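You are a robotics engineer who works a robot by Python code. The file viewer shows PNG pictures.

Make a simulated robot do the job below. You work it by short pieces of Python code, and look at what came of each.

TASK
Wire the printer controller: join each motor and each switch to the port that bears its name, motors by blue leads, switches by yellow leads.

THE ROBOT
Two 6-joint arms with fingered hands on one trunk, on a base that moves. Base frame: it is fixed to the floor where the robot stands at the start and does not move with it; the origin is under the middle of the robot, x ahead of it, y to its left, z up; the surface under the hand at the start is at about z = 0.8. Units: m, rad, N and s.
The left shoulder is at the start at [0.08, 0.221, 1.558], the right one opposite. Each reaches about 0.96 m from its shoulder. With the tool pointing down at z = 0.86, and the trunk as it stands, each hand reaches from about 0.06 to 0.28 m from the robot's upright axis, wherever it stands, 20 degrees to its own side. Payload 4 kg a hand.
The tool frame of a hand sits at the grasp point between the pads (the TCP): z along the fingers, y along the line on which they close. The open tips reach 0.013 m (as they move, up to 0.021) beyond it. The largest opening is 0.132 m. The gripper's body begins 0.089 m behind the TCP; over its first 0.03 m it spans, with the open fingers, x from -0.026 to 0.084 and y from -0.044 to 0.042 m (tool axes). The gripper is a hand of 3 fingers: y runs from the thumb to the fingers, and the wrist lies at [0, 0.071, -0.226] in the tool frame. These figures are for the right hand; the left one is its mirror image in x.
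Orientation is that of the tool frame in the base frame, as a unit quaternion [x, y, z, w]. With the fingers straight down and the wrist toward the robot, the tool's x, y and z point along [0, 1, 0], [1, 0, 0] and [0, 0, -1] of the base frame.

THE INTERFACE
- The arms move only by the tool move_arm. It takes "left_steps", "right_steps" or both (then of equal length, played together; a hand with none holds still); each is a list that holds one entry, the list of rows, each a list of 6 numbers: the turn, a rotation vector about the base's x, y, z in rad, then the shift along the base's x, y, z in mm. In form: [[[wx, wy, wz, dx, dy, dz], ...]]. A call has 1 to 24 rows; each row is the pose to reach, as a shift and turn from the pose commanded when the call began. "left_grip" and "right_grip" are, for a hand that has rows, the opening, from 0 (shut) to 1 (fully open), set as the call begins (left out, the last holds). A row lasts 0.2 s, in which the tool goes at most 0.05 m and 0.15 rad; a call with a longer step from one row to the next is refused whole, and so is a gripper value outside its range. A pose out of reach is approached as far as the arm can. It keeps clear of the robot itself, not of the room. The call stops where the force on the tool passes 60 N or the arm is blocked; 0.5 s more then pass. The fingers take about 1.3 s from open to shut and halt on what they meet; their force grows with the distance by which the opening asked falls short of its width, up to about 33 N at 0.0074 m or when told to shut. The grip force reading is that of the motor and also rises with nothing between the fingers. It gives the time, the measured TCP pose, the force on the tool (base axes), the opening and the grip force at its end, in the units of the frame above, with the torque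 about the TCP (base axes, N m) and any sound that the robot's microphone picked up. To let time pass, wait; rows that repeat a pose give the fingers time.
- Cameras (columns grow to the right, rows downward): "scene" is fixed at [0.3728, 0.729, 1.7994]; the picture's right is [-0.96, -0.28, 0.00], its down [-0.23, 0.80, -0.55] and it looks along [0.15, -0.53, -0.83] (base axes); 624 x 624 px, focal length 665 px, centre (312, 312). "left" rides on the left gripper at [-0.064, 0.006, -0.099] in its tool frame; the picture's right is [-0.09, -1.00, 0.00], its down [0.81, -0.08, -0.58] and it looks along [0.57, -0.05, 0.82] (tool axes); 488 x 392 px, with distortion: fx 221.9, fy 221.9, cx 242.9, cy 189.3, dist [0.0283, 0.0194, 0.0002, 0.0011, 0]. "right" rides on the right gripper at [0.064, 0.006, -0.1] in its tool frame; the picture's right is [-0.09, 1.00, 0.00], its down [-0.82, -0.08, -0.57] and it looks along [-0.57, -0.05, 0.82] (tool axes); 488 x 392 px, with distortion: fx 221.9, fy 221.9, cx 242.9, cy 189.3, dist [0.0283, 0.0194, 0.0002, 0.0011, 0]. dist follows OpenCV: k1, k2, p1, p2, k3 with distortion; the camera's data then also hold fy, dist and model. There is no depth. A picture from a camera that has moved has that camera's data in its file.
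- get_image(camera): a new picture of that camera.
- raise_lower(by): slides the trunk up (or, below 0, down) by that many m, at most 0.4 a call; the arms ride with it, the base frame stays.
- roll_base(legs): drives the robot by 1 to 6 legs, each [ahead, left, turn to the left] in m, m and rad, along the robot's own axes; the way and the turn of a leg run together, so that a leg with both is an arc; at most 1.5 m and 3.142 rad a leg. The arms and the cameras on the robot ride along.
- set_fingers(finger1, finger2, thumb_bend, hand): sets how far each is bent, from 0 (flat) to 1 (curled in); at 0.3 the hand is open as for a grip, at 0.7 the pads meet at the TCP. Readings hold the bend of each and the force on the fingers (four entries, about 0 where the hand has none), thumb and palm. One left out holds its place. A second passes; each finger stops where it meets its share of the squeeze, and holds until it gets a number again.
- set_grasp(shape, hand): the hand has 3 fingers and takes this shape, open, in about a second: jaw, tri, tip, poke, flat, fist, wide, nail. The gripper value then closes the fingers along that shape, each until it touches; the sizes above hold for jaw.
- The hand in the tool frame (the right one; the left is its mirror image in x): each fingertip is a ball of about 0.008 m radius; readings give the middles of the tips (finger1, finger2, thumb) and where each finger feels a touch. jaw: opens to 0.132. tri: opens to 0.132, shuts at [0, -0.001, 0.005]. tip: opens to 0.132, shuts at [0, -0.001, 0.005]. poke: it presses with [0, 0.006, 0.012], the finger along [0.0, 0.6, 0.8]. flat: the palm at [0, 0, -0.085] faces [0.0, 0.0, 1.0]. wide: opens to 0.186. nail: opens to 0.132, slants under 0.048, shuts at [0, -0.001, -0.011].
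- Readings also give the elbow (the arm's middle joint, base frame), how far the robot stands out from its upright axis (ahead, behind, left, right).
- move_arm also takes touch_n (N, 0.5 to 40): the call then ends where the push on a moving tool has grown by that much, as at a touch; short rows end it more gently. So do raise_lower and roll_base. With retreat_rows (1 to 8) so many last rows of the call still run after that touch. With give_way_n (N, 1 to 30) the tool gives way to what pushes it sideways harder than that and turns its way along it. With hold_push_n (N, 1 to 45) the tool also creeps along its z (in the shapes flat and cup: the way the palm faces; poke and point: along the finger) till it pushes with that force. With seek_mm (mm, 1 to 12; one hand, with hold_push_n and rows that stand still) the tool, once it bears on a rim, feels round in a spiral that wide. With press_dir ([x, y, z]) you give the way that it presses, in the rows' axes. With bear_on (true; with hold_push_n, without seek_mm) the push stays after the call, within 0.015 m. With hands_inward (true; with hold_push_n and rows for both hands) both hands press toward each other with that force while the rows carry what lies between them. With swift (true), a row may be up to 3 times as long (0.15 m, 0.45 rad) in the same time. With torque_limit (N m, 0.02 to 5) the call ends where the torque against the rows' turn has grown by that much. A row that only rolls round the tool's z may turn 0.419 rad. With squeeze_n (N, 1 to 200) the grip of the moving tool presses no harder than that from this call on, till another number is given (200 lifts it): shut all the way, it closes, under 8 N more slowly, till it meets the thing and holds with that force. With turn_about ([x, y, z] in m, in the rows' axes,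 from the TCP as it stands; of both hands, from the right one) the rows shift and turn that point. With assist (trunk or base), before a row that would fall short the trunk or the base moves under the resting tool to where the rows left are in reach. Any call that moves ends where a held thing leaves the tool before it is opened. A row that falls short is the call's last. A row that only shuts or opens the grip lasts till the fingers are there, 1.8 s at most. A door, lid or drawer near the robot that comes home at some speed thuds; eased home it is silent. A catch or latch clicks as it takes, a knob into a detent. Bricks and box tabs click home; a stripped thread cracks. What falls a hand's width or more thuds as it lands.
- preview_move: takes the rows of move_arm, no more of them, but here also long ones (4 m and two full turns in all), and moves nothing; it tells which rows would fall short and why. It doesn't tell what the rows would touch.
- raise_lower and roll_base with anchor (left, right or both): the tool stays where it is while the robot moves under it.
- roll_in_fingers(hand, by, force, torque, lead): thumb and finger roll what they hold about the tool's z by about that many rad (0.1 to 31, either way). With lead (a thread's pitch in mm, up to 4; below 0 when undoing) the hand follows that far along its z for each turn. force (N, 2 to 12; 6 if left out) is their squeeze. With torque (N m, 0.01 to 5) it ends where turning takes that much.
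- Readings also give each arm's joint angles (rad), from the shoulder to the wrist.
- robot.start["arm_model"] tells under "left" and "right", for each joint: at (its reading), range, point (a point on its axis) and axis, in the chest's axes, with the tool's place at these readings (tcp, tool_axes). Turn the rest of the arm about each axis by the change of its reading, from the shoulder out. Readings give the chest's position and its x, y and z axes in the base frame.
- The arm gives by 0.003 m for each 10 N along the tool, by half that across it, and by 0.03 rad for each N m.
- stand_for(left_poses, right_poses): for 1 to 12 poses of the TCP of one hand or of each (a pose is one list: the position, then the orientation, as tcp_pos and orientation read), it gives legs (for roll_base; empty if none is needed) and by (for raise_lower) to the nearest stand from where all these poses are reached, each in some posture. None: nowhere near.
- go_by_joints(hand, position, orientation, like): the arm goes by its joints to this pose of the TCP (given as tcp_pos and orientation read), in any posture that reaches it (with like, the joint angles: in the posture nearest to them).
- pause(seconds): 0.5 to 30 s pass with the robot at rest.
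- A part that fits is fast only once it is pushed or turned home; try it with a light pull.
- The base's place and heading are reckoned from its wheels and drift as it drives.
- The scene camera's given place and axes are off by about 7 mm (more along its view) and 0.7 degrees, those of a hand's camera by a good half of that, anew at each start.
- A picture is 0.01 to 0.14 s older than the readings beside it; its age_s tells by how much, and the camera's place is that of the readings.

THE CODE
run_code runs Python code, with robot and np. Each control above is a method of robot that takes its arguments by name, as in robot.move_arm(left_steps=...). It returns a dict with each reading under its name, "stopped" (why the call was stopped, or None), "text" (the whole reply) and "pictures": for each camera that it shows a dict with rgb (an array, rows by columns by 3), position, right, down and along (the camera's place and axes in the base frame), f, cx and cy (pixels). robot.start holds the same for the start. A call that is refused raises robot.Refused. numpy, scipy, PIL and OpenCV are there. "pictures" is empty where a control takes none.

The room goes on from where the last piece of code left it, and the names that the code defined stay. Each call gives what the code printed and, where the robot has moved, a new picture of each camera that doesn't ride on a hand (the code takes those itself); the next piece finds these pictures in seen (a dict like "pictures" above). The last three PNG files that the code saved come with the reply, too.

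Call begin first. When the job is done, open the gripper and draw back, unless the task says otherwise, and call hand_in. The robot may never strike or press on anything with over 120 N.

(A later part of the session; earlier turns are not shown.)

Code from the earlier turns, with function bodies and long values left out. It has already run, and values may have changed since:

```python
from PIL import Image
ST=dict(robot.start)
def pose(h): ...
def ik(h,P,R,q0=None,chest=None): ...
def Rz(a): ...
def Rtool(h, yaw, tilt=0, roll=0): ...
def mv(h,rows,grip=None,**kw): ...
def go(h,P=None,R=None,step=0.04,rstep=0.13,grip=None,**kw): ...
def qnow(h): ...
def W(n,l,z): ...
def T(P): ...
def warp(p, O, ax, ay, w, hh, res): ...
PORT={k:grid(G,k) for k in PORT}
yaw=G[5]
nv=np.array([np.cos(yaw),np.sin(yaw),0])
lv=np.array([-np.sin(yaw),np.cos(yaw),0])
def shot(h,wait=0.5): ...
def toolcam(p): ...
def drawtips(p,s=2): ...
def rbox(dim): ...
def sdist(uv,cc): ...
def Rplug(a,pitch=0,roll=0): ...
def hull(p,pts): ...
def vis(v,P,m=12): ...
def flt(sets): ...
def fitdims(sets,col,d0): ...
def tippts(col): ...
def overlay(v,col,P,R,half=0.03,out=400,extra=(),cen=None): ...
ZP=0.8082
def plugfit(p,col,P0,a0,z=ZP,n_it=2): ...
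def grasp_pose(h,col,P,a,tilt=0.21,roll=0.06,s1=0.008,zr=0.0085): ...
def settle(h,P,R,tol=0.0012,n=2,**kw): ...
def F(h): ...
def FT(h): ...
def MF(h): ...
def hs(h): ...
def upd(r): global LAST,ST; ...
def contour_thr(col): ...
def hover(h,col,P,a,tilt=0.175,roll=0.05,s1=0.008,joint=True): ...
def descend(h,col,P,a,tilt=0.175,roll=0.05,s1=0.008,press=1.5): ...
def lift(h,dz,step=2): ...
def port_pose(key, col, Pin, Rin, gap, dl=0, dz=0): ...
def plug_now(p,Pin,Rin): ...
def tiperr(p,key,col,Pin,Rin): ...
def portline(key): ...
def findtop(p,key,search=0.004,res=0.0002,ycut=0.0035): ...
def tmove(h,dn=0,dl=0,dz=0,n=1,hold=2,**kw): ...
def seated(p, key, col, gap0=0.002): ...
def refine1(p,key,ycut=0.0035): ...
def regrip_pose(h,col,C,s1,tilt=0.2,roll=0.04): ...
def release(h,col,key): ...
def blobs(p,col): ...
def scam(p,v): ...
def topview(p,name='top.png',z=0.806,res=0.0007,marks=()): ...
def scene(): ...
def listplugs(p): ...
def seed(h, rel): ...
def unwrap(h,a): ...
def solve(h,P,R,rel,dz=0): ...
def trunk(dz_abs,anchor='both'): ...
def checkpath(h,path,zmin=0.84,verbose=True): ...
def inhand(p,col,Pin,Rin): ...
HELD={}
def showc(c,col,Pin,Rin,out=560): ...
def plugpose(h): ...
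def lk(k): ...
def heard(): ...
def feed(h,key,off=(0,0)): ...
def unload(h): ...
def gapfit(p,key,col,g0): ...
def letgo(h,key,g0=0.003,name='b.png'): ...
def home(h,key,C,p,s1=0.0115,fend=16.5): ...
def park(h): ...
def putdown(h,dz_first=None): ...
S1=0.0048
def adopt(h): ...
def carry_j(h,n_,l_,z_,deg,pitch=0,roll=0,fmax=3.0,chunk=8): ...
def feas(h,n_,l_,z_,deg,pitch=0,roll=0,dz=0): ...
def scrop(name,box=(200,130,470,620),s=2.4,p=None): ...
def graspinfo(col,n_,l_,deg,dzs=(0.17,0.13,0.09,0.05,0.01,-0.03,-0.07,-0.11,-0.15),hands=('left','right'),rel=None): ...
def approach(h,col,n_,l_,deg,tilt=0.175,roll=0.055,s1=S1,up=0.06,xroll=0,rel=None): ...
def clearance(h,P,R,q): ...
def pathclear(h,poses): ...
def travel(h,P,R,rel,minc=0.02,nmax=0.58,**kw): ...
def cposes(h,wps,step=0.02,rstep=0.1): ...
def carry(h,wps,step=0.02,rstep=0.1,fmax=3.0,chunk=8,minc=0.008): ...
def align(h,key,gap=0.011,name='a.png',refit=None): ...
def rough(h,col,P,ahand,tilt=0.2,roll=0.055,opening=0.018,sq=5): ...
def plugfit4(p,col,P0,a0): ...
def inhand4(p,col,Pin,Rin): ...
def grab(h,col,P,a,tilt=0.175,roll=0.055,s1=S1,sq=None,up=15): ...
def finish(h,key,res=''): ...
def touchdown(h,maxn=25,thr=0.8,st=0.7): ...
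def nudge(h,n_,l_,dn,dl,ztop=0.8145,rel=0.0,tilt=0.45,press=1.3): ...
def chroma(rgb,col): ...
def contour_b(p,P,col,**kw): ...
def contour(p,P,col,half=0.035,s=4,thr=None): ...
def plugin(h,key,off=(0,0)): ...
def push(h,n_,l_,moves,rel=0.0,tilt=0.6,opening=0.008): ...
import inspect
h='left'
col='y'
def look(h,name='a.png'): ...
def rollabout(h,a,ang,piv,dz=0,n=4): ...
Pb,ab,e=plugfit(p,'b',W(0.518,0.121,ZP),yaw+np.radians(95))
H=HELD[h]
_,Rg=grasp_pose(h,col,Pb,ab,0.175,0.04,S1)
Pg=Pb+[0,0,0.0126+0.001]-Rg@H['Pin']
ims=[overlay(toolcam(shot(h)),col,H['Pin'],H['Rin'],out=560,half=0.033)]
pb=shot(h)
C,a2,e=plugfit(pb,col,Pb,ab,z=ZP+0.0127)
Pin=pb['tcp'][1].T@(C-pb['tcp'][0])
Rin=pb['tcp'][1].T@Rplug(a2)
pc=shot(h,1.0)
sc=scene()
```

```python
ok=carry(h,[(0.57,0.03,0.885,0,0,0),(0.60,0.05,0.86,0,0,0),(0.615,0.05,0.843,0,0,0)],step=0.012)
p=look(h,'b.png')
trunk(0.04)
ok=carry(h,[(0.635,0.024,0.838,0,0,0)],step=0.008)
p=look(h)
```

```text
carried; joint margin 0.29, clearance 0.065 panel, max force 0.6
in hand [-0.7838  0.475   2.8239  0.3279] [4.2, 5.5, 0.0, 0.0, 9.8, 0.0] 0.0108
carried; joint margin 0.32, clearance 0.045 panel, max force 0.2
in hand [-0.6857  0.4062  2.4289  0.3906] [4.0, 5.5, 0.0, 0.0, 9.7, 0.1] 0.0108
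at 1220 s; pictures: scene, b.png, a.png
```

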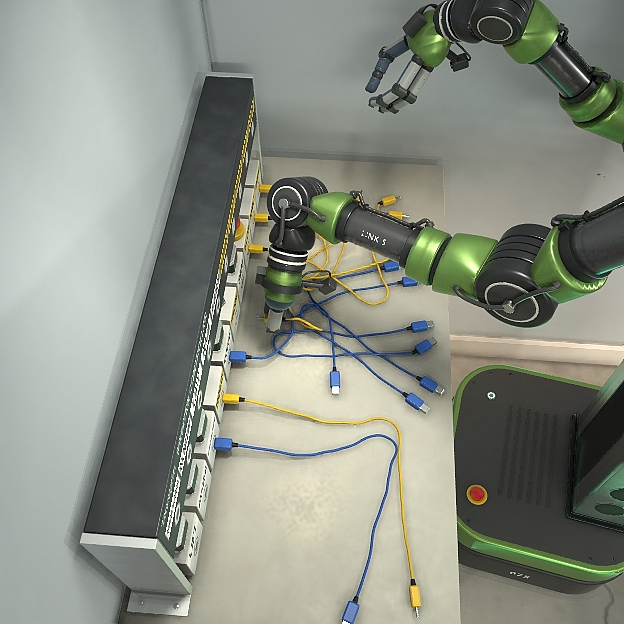

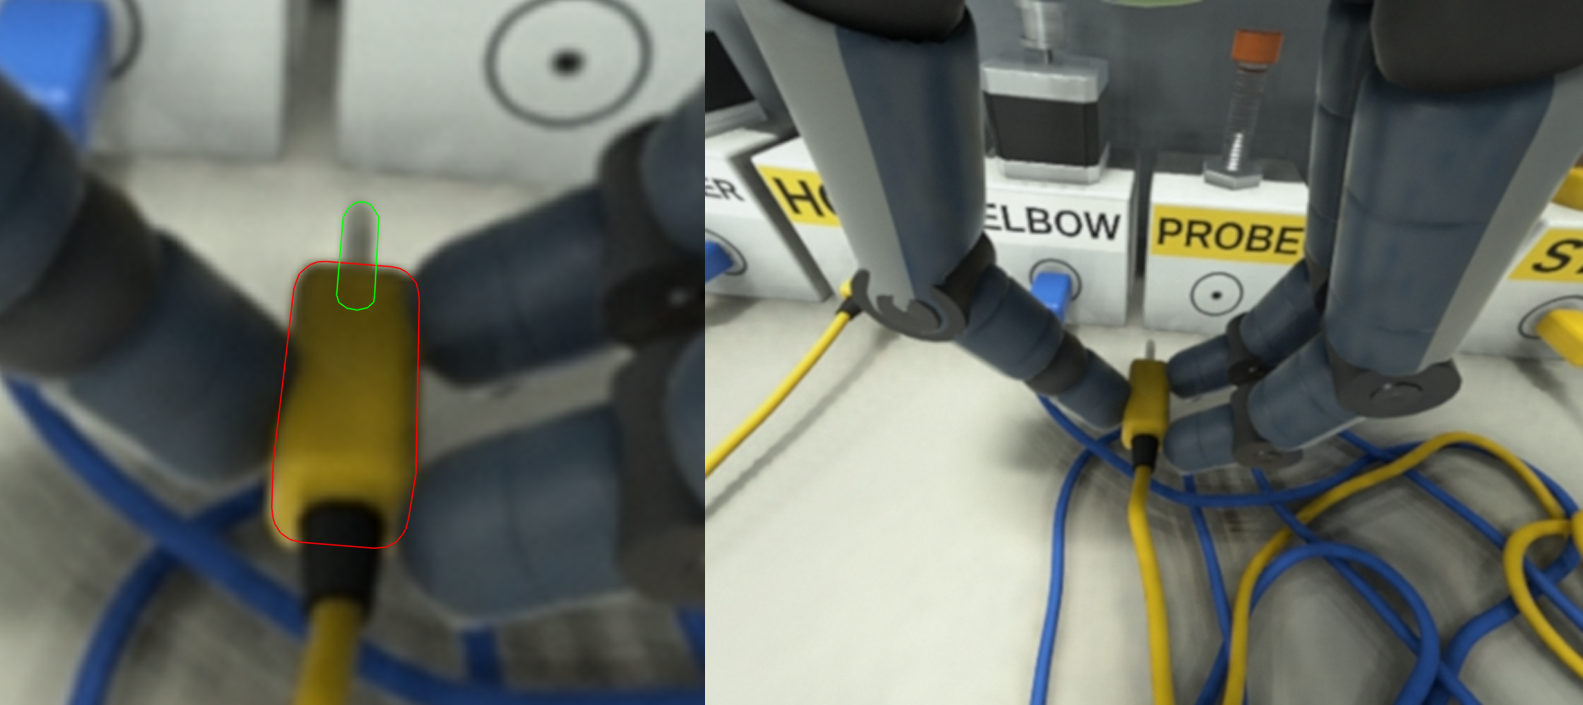

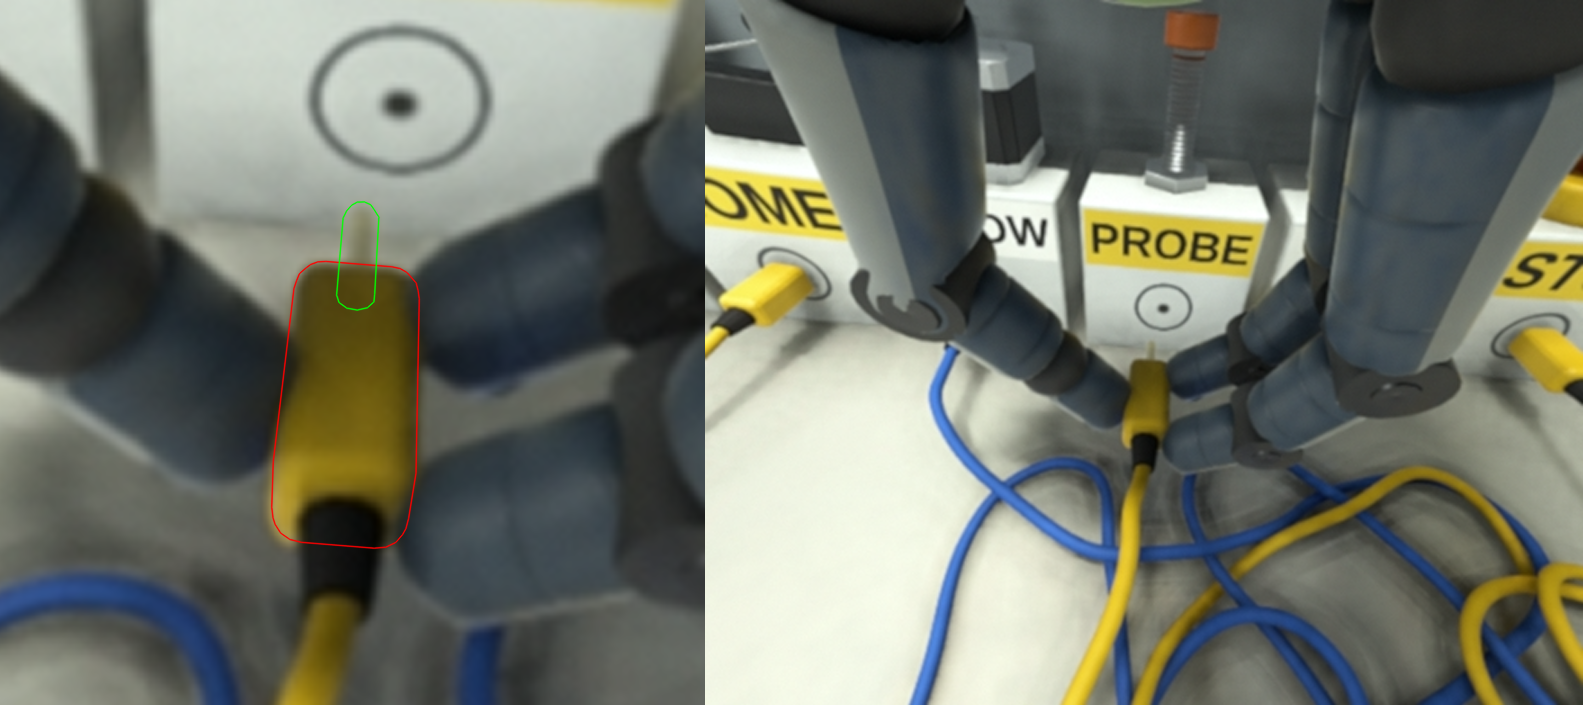

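```python
src=inspect.getsource(feed).replace("squeeze_n=11","squeeze_n=max(11,H.get('sq',0))")
SRC=globals().setdefault('SRC',{}); SRC['feed']=src; exec(src,globals())
HELD[h]['sq']=16
key=('D',5)
p=align(h,key)
```

```text
in-hand fit [-0.49  0.52  1.11  0.38] at pick [-0.    0.    0.    0.28]
tip [-9.9588  0.9536  1.4609] [0.9309 0.0662 0.3475] 0.7635906 [-0.0002  0.0001 -0.0002]
at 1224 s; pictures: scene, a.png
```

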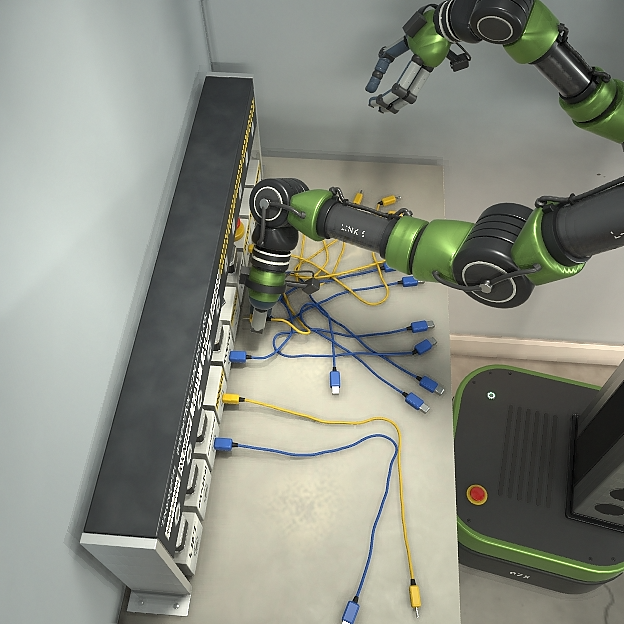

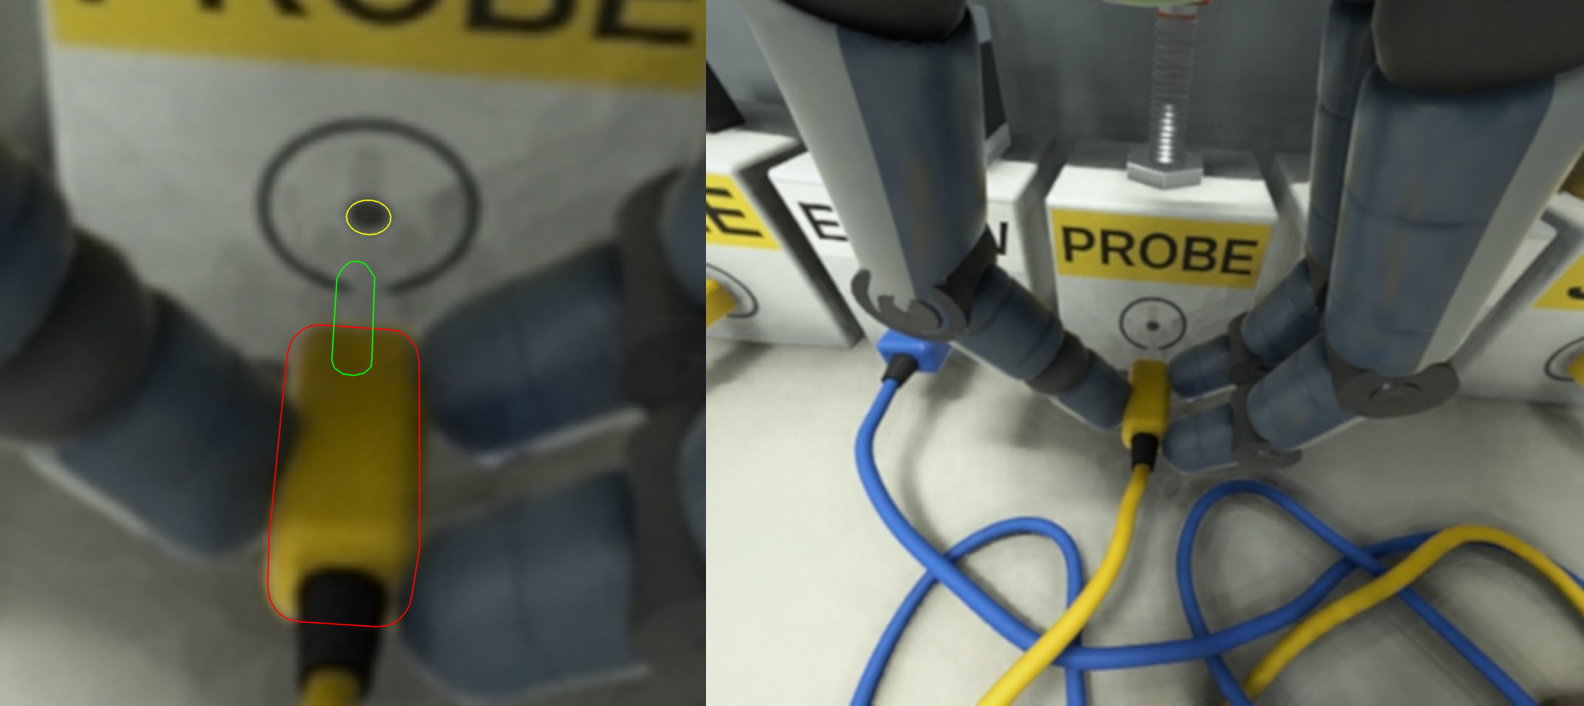

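```python
r=plugin(h,key); print(r)
```

```text
tip [-8.5  0.5  0.3] [-0.  -0.2  0. ] 0.76726574
tip [-5.4 -0.3 -0.8] 0.7758422
deep -1:-0.2 0:0.2 1:0.2 2:0.5 3:1.3 4:2.0(1.6,0.8) 5:1.6(2.4,0.3) 6:2.8(2.7,0.6) 7:4.0(2.0,0.6) 8:3.7(2.2,1.3) 9:3.7(1.8,1.5) 10:4.5(1.5,1.4) 11:5.5(1.3,1.2) 12:6.5(1.5,1.3) 13:8.6(1.5,0.8) 14:9.5(1.0,1.5) 15:10.2(0.9,1.8) 16:12.0(1.3,2.1) 17:12.3(1.5,2.6) 18:11.6(1.6,1.0) tcp n 0.6801 [7.6, 10.2, 0.0, 0.0, 16.8, 0.0]
in hand now [-3.  -0.   1.4  0.5]
gap,lat [1.6 0.1] 0.23 0.73184276
regrip corr [-1.  -1.6 -0.2]
[5.4, 6.2, 0.0, 0.1, 12.2, 0.0] [-0.2  0.2  0.2]
>>> heard: snap
snap 2.2 3.4 5.0 5.3 8.3* 9.6 10.0 11.5 13.8 15.1 18.3 tcp n 0.675 [11.6, 10.2, 0.1, 0.0, 17.8, 0.0]
gap,lat [-0.8  0.2] 0.22 0.6864519
True
at 1268 s; pictures: scene, b.png
```

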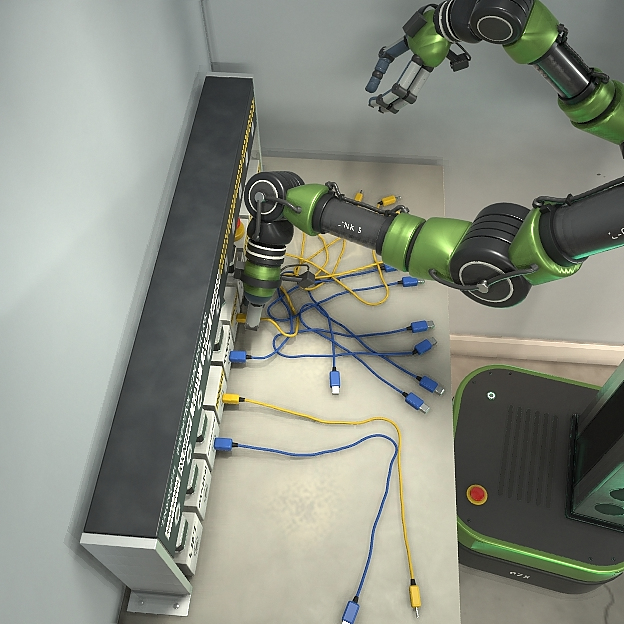

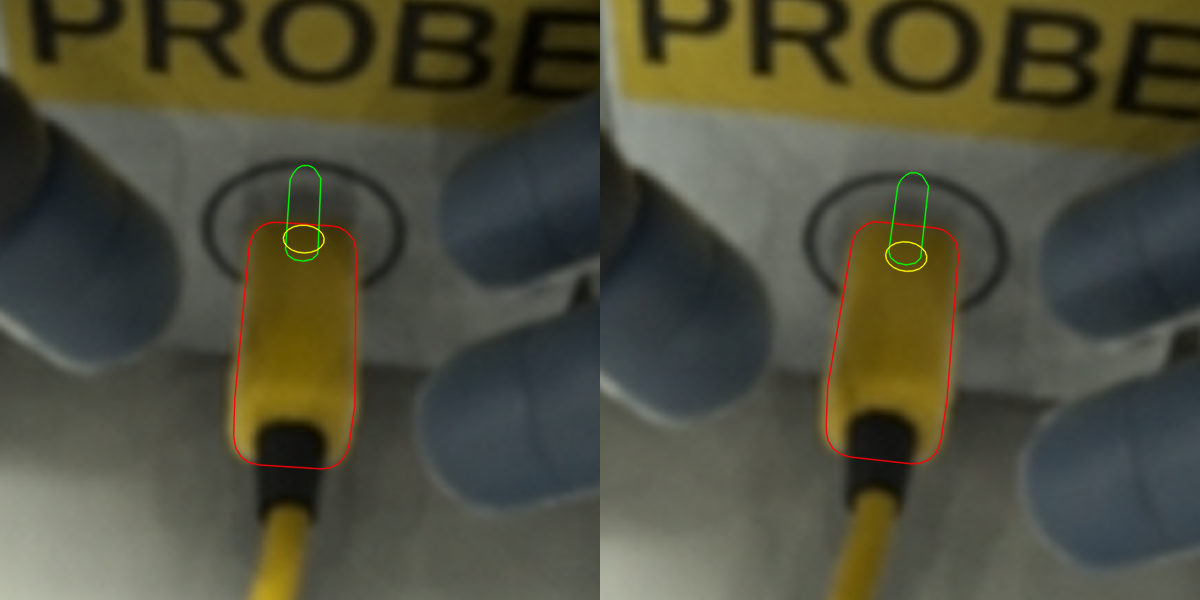

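```python
tmove(h,-30,0,30,n=4,hold=0)
R=Rtool('left',yaw,0.0,0)
ims=[]
for (n_,l_) in ((0.60,0.06),(0.60,-0.06)):
    Pt=W(n_,l_,0.885); q,ok,m=solve(h,Pt,R,0); print(ok,m,clearance(h,Pt,R,q))
    go(h,Pt,R,step=0.02,grip=0.9); p=shot(h,0.3)
    ims.append(warp(p,W(0.54,l_-0.0,0.807),-lv,-nv,760,860,0.00028))
Image.fromarray(np.hstack(ims)).save('a.png')
mv(h,[[0]*6]*3,grip=0.2)
park(h); sc=scene(); topview(sc); listplugs(sc)
```

```text
True 0.11065049303013108 (np.float64(0.04837156928610932), 'panel')
Traceback (most recent call last):
  File "code129", line 6, in <module>
    go(h,Pt,R,step=0.02,grip=0.9); p=shot(h,0.3)
                                     ~~~~^^^^^^^
  File "code13", line 7, in shot
    if wait: r=upd(robot.pause(seconds=wait))
                   ~~~~~~~~~~~^^^^^^^^^^^^^^
Refused: 0.3 is not a number from 0.5 to 30
at 1270 s; pictures: scene
```

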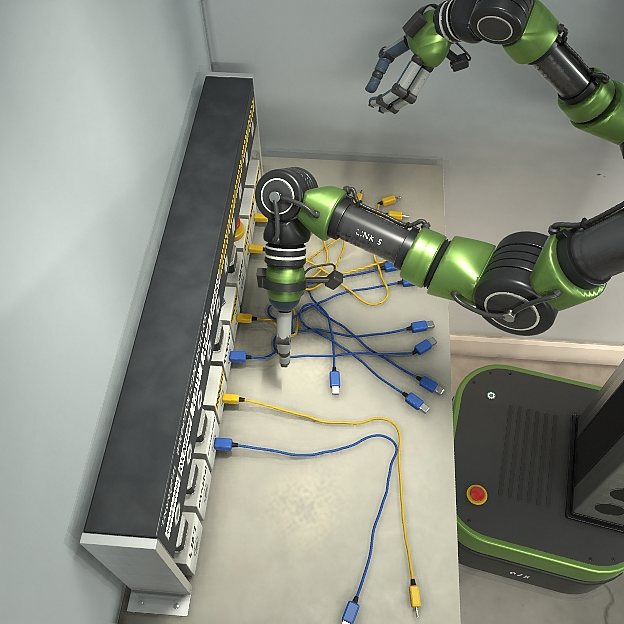

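```python
trunk(0.11)
ims=[]
for (n_,l_) in ((0.55,0.05),(0.55,-0.06)):
    Pt=W(n_,l_,0.875); q,ok,m=solve(h,Pt,R,0); print(ok,m,clearance(h,Pt,R,q))
    go(h,Pt,R,step=0.02,grip=0.9); p=shot(h,0.5)
    ims.append(warp(p,W(0.55,l_-0.0,0.807),-lv,-nv,760,860,0.00028))
Image.fromarray(np.hstack(ims)).save('a.png')
mv(h,[[0]*6]*3,grip=0.2)
park(h); sc=scene(); topview(sc); listplugs(sc)
```

```text
True 0.21001988374617908 (np.float64(0.09155141951915485), 'panel')
True 0.2138821618368345 (np.float64(0.09155619118968414), 'panel')
b [[0.428, -0.129], [0.394, -0.097], [0.377, 0.001], [0.371, 0.041], [0.688, 0.086], [0.519, 0.116], [0.363, 0.113], [0.387, 0.146], [0.688, 0.245], [0.474, 0.474]]
y [[0.688, -0.308], [0.499, -0.295], [0.437, -0.294], [0.424, -0.256], [0.688, -0.229], [0.386, -0.18], [0.688, -0.15], [0.605, -0.107], [0.536, -0.1], [0.688, 0.007], [0.688, 0.166], [0.386, 0.447]]
at 1285 s; pictures: scene, a.png, top.png
```

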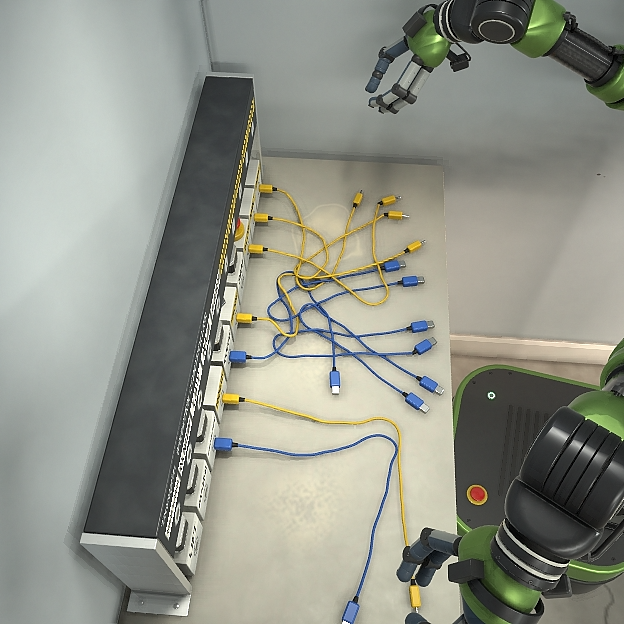

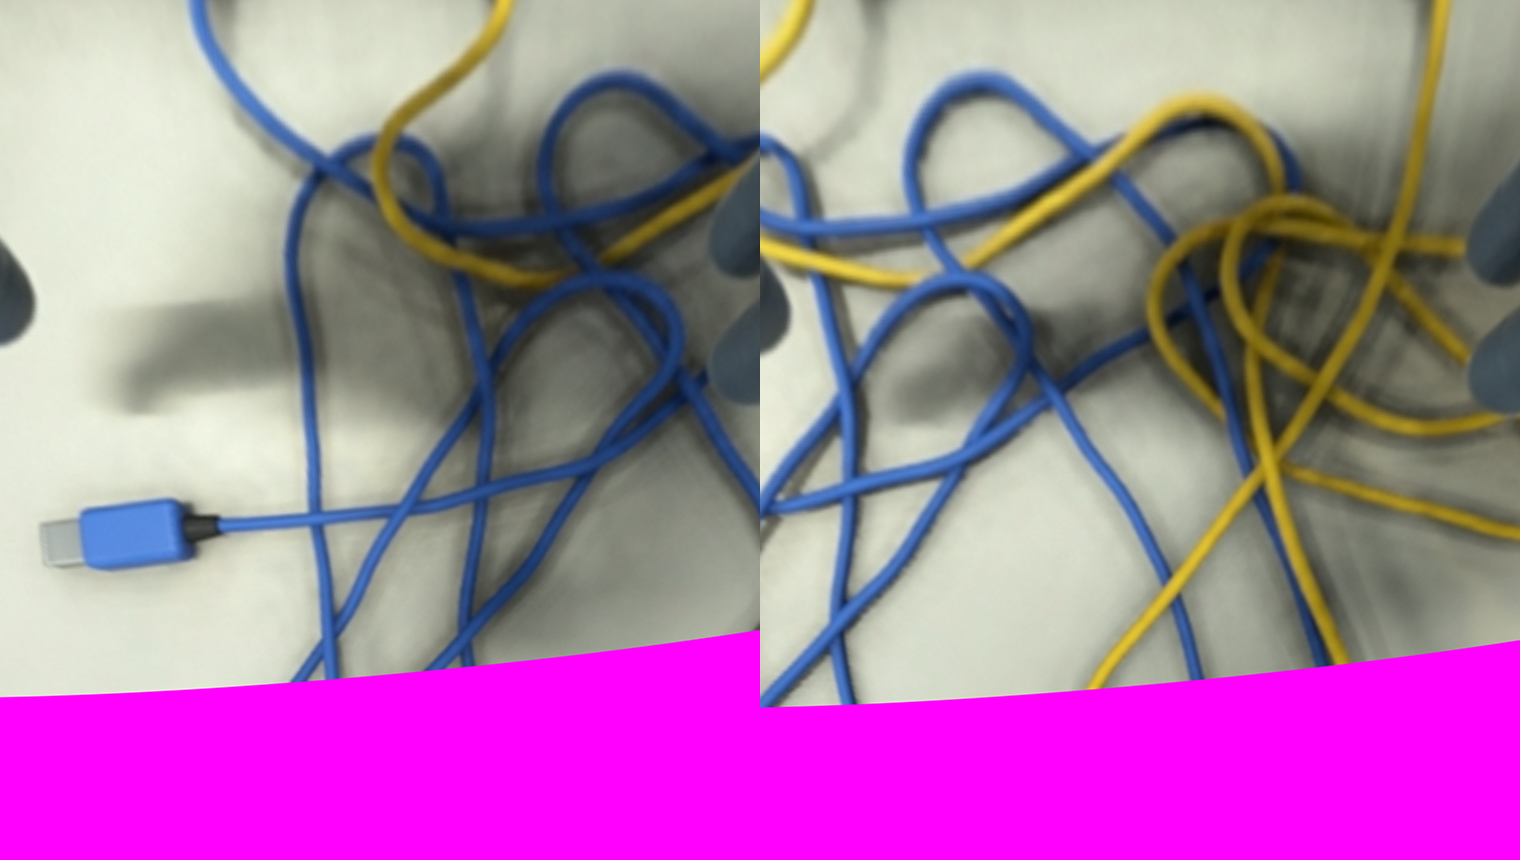

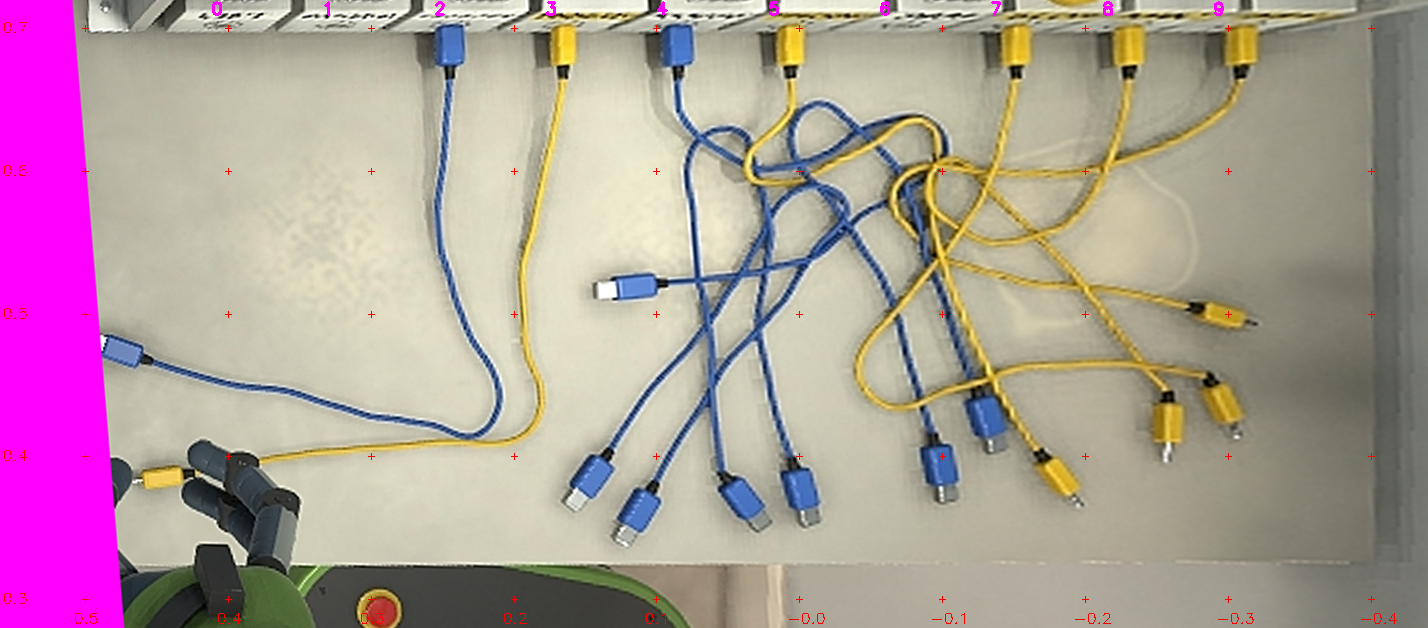

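```python
print({k:T(v).round(4) for k,v in PORT.items() if k[0]=='U'})
graspinfo('y',0.437,-0.294,-148,hands=('right',))
graspinfo('y',0.424,-0.256,-180,hands=('right',))
```

```text
{('U', 0): array([0.6981, 0.4082, 0.9791]), ('U', 1): array([0.6981, 0.3302, 0.979 ]), ('U', 2): array([0.6981, 0.2523, 0.979 ]), ('U', 3): array([0.6981, 0.1744, 0.9789]), ('U', 4): array([0.6981, 0.0965, 0.9788]), ('U', 5): array([0.6981, 0.0185, 0.9788]), ('U', 6): array([ 0.6981, -0.0594,  0.9787]), ('U', 7): array([ 0.6981, -0.1373,  0.9787]), ('U', 8): array([ 0.6981, -0.2153,  0.9786]), ('U', 9): array([ 0.6981, -0.2932,  0.9785])}
y 0.437 -0.294 -148 r: [0.17] -0.09/0.27 q7 0.7; [0.13] 0.27/0.11 q7 0.8; [0.09] 0.11/-- q7 0.9;
y 0.424 -0.256 -180 r: [0.17] 0.44/0.45 q7 1.2; [0.13] 0.45/0.33 q7 1.3; [0.09] 0.33/0.23 q7 1.4; [0.05] 0.23/0.13 q7 1.5; [0.01] 0.13/0.04 q7 1.6; [-0.03] 0.04/-- q7 1.6;
at 1285 s; pictures: none, as the robot has not moved
```

```python
trunk(0.135); h='right'; col='y'
P,a=approach(h,col,0.437,-0.294,-150)
```

```text
plug [ 0.4371 -0.2953  0.8082] -153.0 0.13
plug [ 0.4362 -0.2954  0.8082] -152.83658877121826 0.10585755359647919
at 1295 s; pictures: scene, a.png
```

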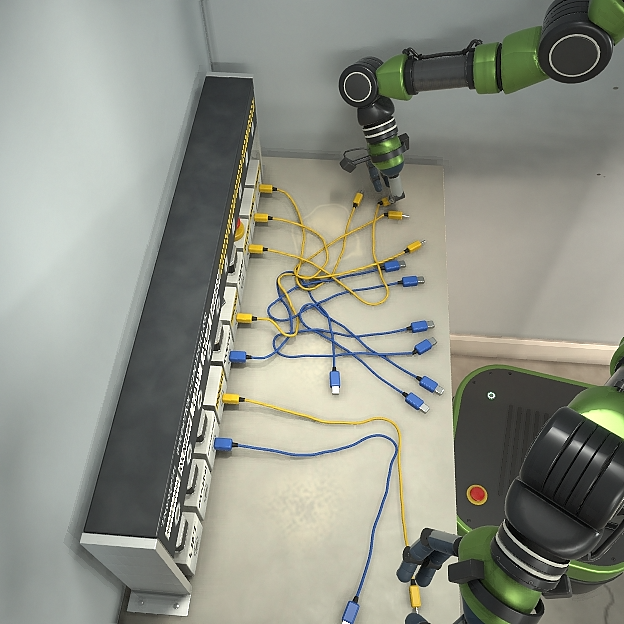

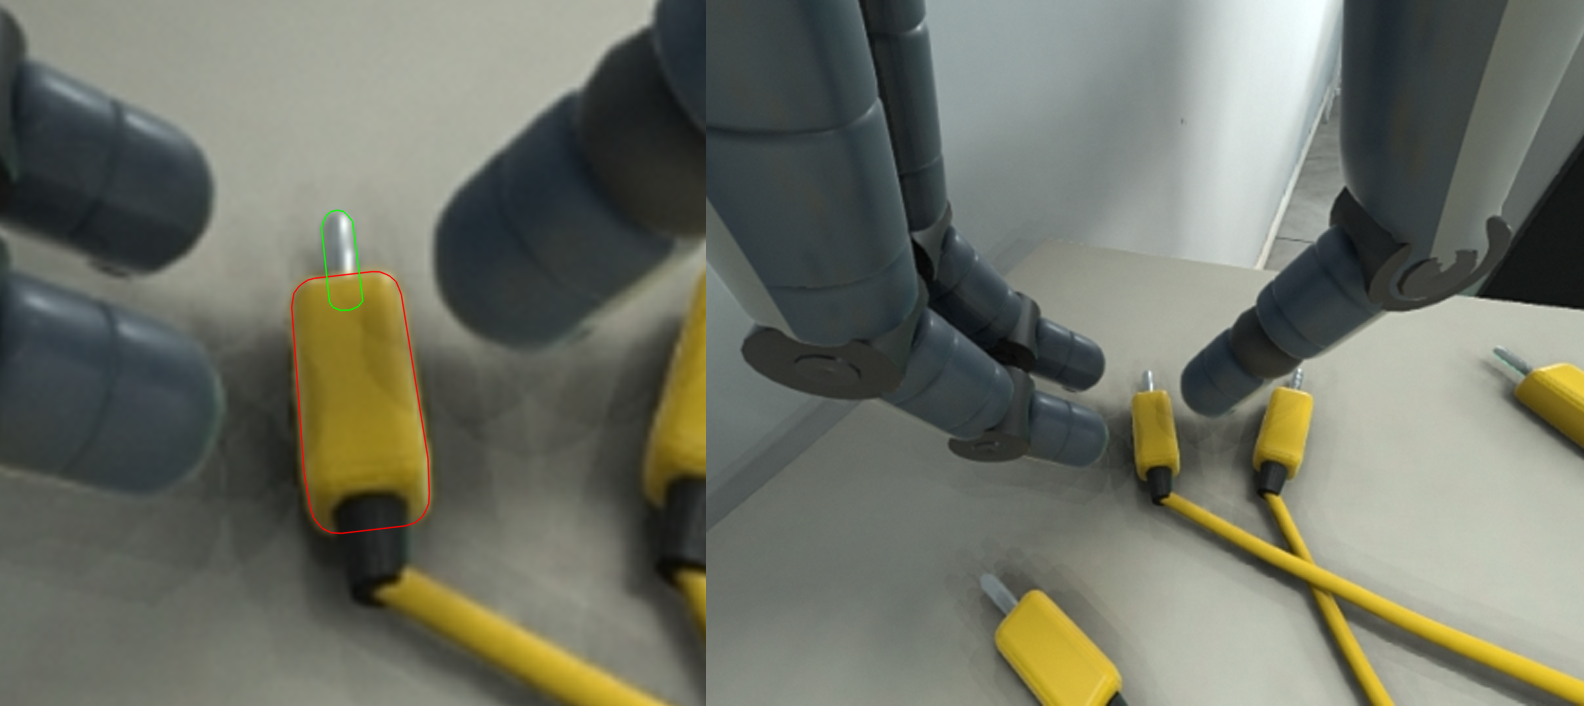

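```python
def anvil(h,ca,n_,l_,deg,depth=0.004,flip=False,sq=16,tilt=0.175,meas=None):
    H=HELD[h]; col=H['col']
    if meas is None:
        p=shot(h); Pb,ab,e=plugfit(p,ca,W(n_,l_,ZP),yaw+np.radians(deg)); print('anvil',T(Pb),round(np.degrees(ab-yaw),1),round(e,2))
        im0=overlay(p,ca,Pb,Rplug(ab),out=500,half=0.033)
        if e>0.6 or np.linalg.norm(Pb-W(n_,l_,ZP))>0.008: Image.fromarray(im0).save('b.png'); print('ANVIL NOT FOUND'); return False
    else: Pb,ab=meas; im0=np.zeros((500,10,3),np.uint8)
    if flip: ab+=np.pi
    _,Rg=grasp_pose(h,col,Pb,ab,tilt,0.04,S1)
    # keep the plug's own heading on the anvil's
    ya=np.arctan2(*(Rg@H['Rin'])[[1,0],0]); Rg=Rz((ab-ya+np.pi)%(2*np.pi)-np.pi)@Rg
    Pg=Pb+[0,0,0.0127]-Rg@H['Pin']
    q,err=ik(h,Pg+[0,0,0.008],Rg,qnow(h)); c=clearance(h,Pg,Rg,q); assert err<2e-3 and c[0]>0.003,(err,c)
    z=max(pose(h)[0][2],Pg[2]+0.008); go(h,np.r_[pose(h)[0][:2],z],step=0.005)
    go(h,np.r_[Pg[:2],z],Rg,step=0.012,rstep=0.08); go(h,Pg+[0,0,0.008],Rg,step=0.008)
    mv(h,[[0]*6]*3,grip=0,squeeze_n=6); go(h,Pg+[0,0,0.001],Rg,step=0.003); log=[]
    for i in range(12):
        mv(h,[[0,0,0,0,0,-0.8]]*3); f=MF(h); dz=pose(h)[0][2]-Pg[2]; tz=[t[2] for t in LAST.get(h+'_touch') if t is not None]
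        log.append('%.1f:%.1f'%(dz*1000,f[2]))
        if f[2]>4.5 or dz<-depth or (f[2]>3 and tz and max(tz)>0.007): break
    print(' '.join(log),ST[h+'_finger forces'],LAST.get(h+'_touch'))
    mv(h,[[0,0,0,0,0,0.6]]*3); mv(h,[[0]*6]*5,grip=0,squeeze_n=11); pb=shot(h)
    C,a2,e=plugfit(pb,col,Pb,ab,z=ZP+0.0127)
    Pin=pb['tcp'][1].T@(C-pb['tcp'][0]); Rin=pb['tcp'][1].T@Rplug(a2); print('Pin',Pin*1000,'was',H['Pin']*1000,'dyaw',round(np.degrees((a2-ab+np.pi)%(2*np.pi)-np.pi),1),round(e,2))
    lift(h,15,4); mv(h,[[0]*6]*4,grip=0,squeeze_n=sq); pc=shot(h,0.5); print(ST[h+'_width'],ST[h+'_finger forces'],LAST.get(h+'_touch'))
    print('moved in hand',inhand4(pc,col,Pin,Rin)[1])
    HELD[h]=dict(col=col,Pin=Pin,Rin=Rin,ref=pc,sq=sq)
    if 'rel' in H: HELD[h]['rel']=H['rel']
    Image.fromarray(np.hstack([im0]+[overlay(toolcam(x),col,Pin,Rin,out=500,half=0.033) for x in(pb,pc)])).save('c.png')
    return True
ok=grab(h,col,P,a)
if ok:
    adopt(h); ok=anvil(h,'y',0.424,-0.257,-176)
    if ok: adopt(h)
```

```text
down: z-err -0.2 [1.0, 0.1, 0.1, 0.0, 0.8, 0.0] [[0.016, 0.0169, 0.0151], None, [0.0059, -0.021, 0.0139]]
Pin [-1.6408 -2.3856  7.8135] off [-0.3924 -1.1827  0.6648] dyaw -0.2 pitch 0.0 0.23
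Pin [-2.6482 -1.4384  8.5963] pitch 0.0 [1.8, 0.0, 0.0, 0.0, 0.0, 0.0]
0.0106 [2.9, 2.5, 0.1, 0.0, 5.5, 0.0] [[0.0116, 0.0065, 0.0047], [-0.0108, 0.0063, 0.0048], [-0.0003, -0.007, 0.0039]]
moved in hand [ 0.3606  0.1195 -0.7192 -0.4008  0.2386]
anvil [ 0.423  -0.258   0.8082] -182.0 0.08
0.1:0.2 -0.3:0.7 -0.4:0.9 -0.5:4.1 -0.7:4.6 [3.3, 2.6, 0.0, 0.0, 5.8, 0.0] [[0.0117, 0.0057, 0.0051], [-0.0122, 0.0061, 0.0047], [-0.0005, -0.0064, 0.0042]]
Pin [-3.0423 -0.8752  7.6916] was [-3.0527 -1.3257  8.676 ] dyaw -0.0 0.21
0.0095 [5.0, 4.7, 0.0, 0.0, 9.8, 0.0] [[0.0106, 0.0064, 0.0048], [-0.0106, 0.0059, 0.0054], [0.0, -0.0076, 0.004]]
moved in hand [-0.199  -0.1608 -0.0994  1.3415  0.2786]
at 1323 s; pictures: scene, b.png, c.png
```

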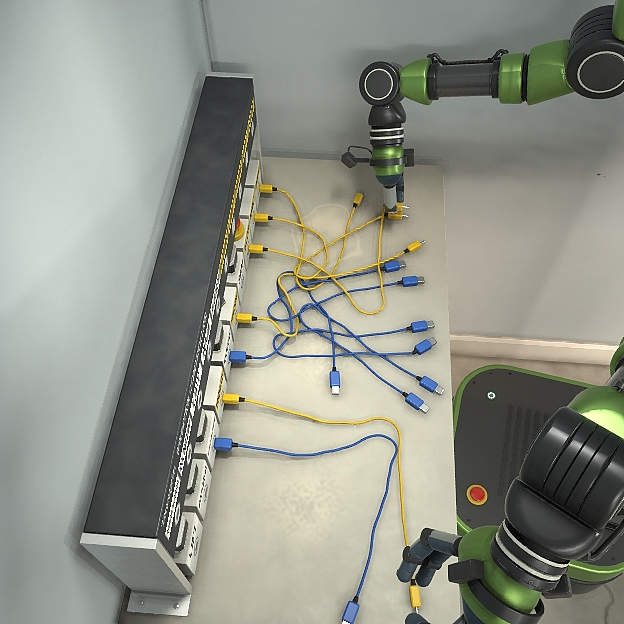

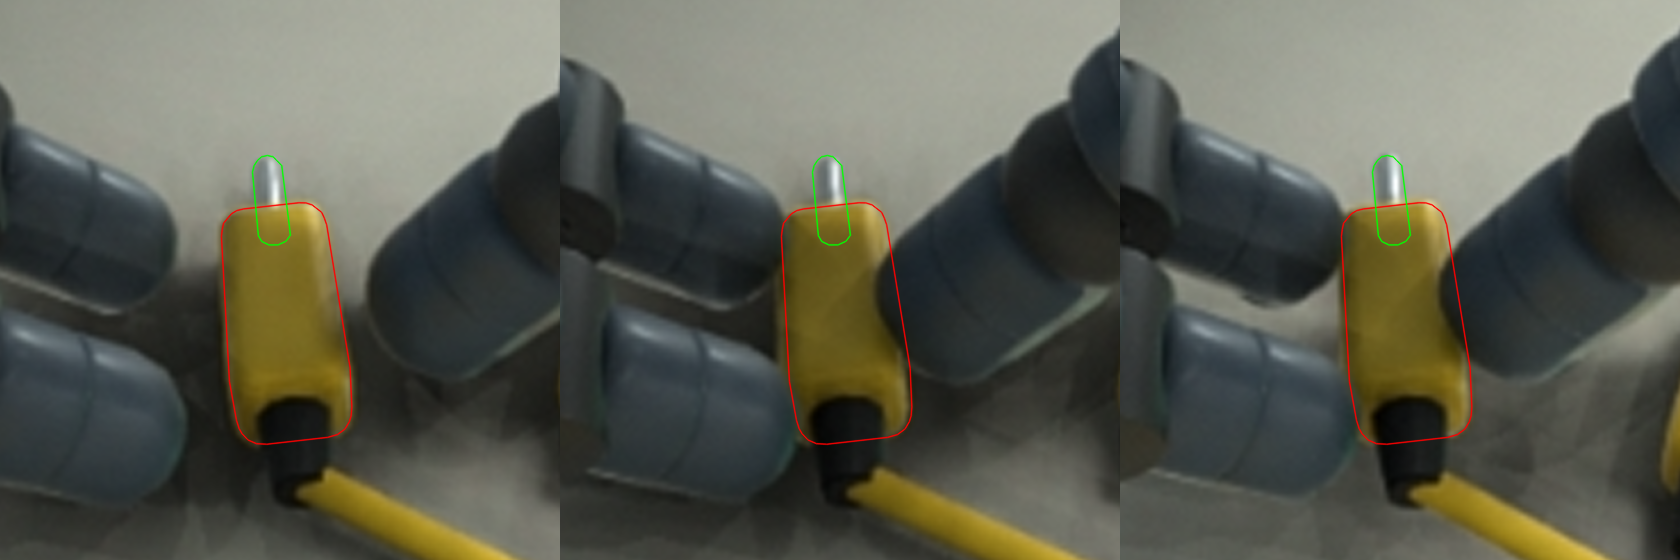

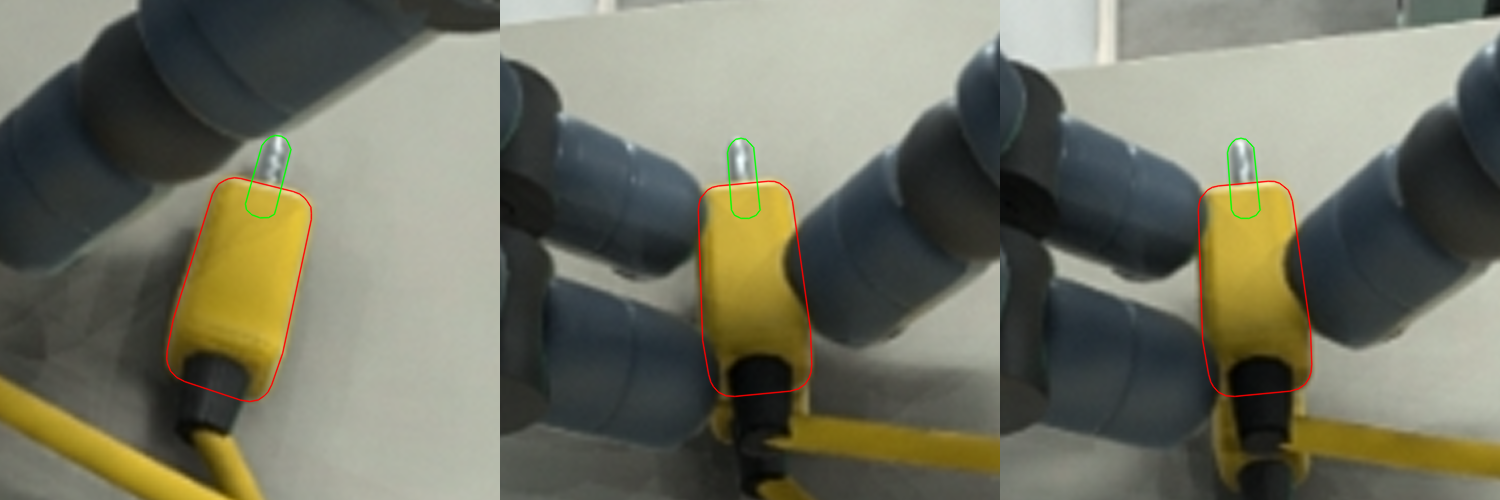

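```python
src=inspect.getsource(anvil).replace("grip=0,squeeze_n=6)","grip=0,squeeze_n=3.5)").replace("if f[2]>4.5 or","if f[2]>6.5 or"); SRC['anvil']=src; exec(src,globals())
ok=anvil(h,'y',0,0,0,depth=0.0022,meas=(W(0.423,-0.258,ZP),yaw+np.radians(-182)))
adopt(h)
cur=ST['chest position'][2]-1.41
for w in [(0.43,-0.26,0.86,-170,0,0),(0.45,-0.26,0.89,-130,0,15),(0.47,-0.26,0.92,-90,0,25),(0.50,-0.26,0.95,-50,0,20),(0.54,-0.27,0.97,-15,0,5),(0.58,-0.28,0.98,0,0,0),(0.635,-0.293,0.982,0,0,0),(0.684,-0.293,0.979,0,0,0)]:
    print(w,[feas(h,*w,dz=d-cur) for d in (0.17,0.135,0.10)])
```

```text
0.8:0.1 0.8:0.3 0.7:2.8 0.3:3.1 -0.1:3.3 -0.5:3.5 -1.8:4.6 -1.9:4.9 -3.3:4.6 [2.5, 1.9, 0.0, 0.1, 5.0, 0.0] [[0.0105, 0.0063, 0.0053], [-0.011, 0.006, 0.0055], [-0.0004, -0.0074, 0.0046]]
Pin [-3.9815 -0.4395  3.6543] was [-2.6492 -1.0266  7.6175] dyaw -0.2 0.3
0.0091 [4.8, 4.9, 0.1, 0.0, 9.8, 0.1] [[0.0098, 0.0069, 0.0051], [-0.0112, 0.0058, 0.0053], [-0.0004, -0.007, 0.0037]]
moved in hand [-0.2251 -0.2359  0.3097  1.4024  0.2767]
(0.43, -0.26, 0.86, -170, 0, 0) [np.float64(0.35), np.float64(0.24), np.float64(0.15)]
(0.45, -0.26, 0.89, -130, 0, 15) [np.float64(0.2), np.float64(0.09), None]
(0.47, -0.26, 0.92, -90, 0, 25) [np.float64(0.25), np.float64(0.15), np.float64(0.05)]
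(0.5, -0.26, 0.95, -50, 0, 20) [np.float64(0.27), np.float64(0.17), np.float64(0.08)]
(0.54, -0.27, 0.97, -15, 0, 5) [np.float64(0.39), np.float64(0.3), np.float64(0.22)]
(0.58, -0.28, 0.98, 0, 0, 0) [np.float64(0.55), np.float64(0.47), np.float64(0.39)]
(0.635, -0.293, 0.982, 0, 0, 0) [np.float64(0.64), np.float64(0.55), np.float64(0.47)]
(0.684, -0.293, 0.979, 0, 0, 0) [np.float64(0.24), np.float64(0.46), np.float64(0.57)]
at 1338 s; pictures: scene, c.png
```

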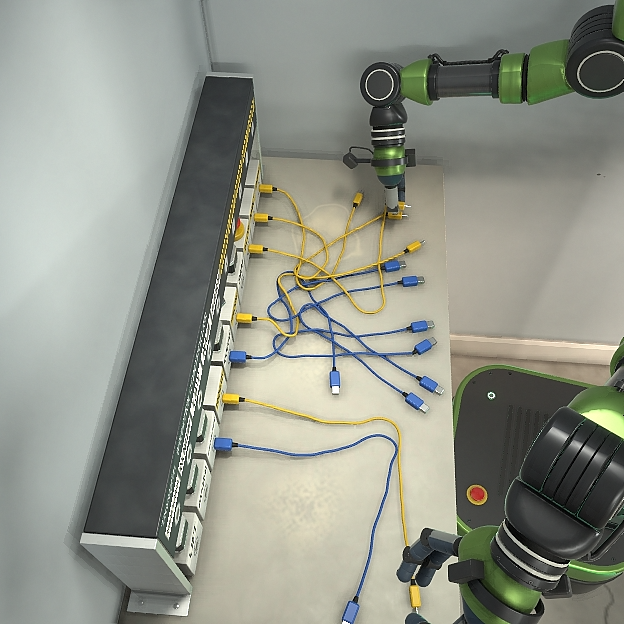

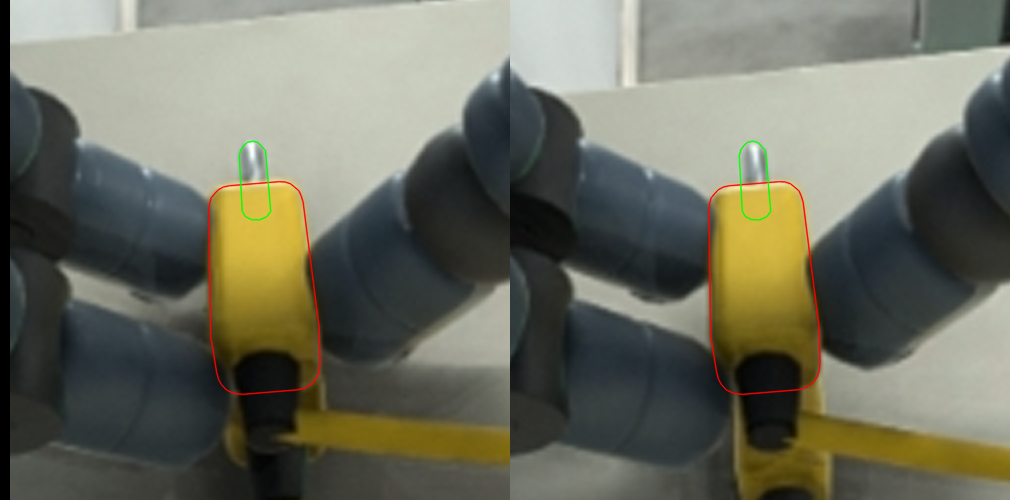

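```python
ok=carry(h,[(0.43,-0.27,0.86,-170,0,0),(0.45,-0.29,0.885,-130,0,18),(0.47,-0.30,0.91,-90,0,25),(0.50,-0.30,0.945,-50,0,20),(0.54,-0.30,0.97,-15,0,5),(0.58,-0.30,0.98,0,0,0)])
p=look(h)
sc=scene(); topview(sc)
```

```text
carried; joint margin 0.13, clearance 0.020 wall, max force 1.8
in hand [ 0.2218  0.1699 -0.0894  0.1828] [6.0, 5.3, 0.0, 0.0, 11.3, 0.1] 0.0095
at 1349 s; pictures: scene, a.png, top.png
```

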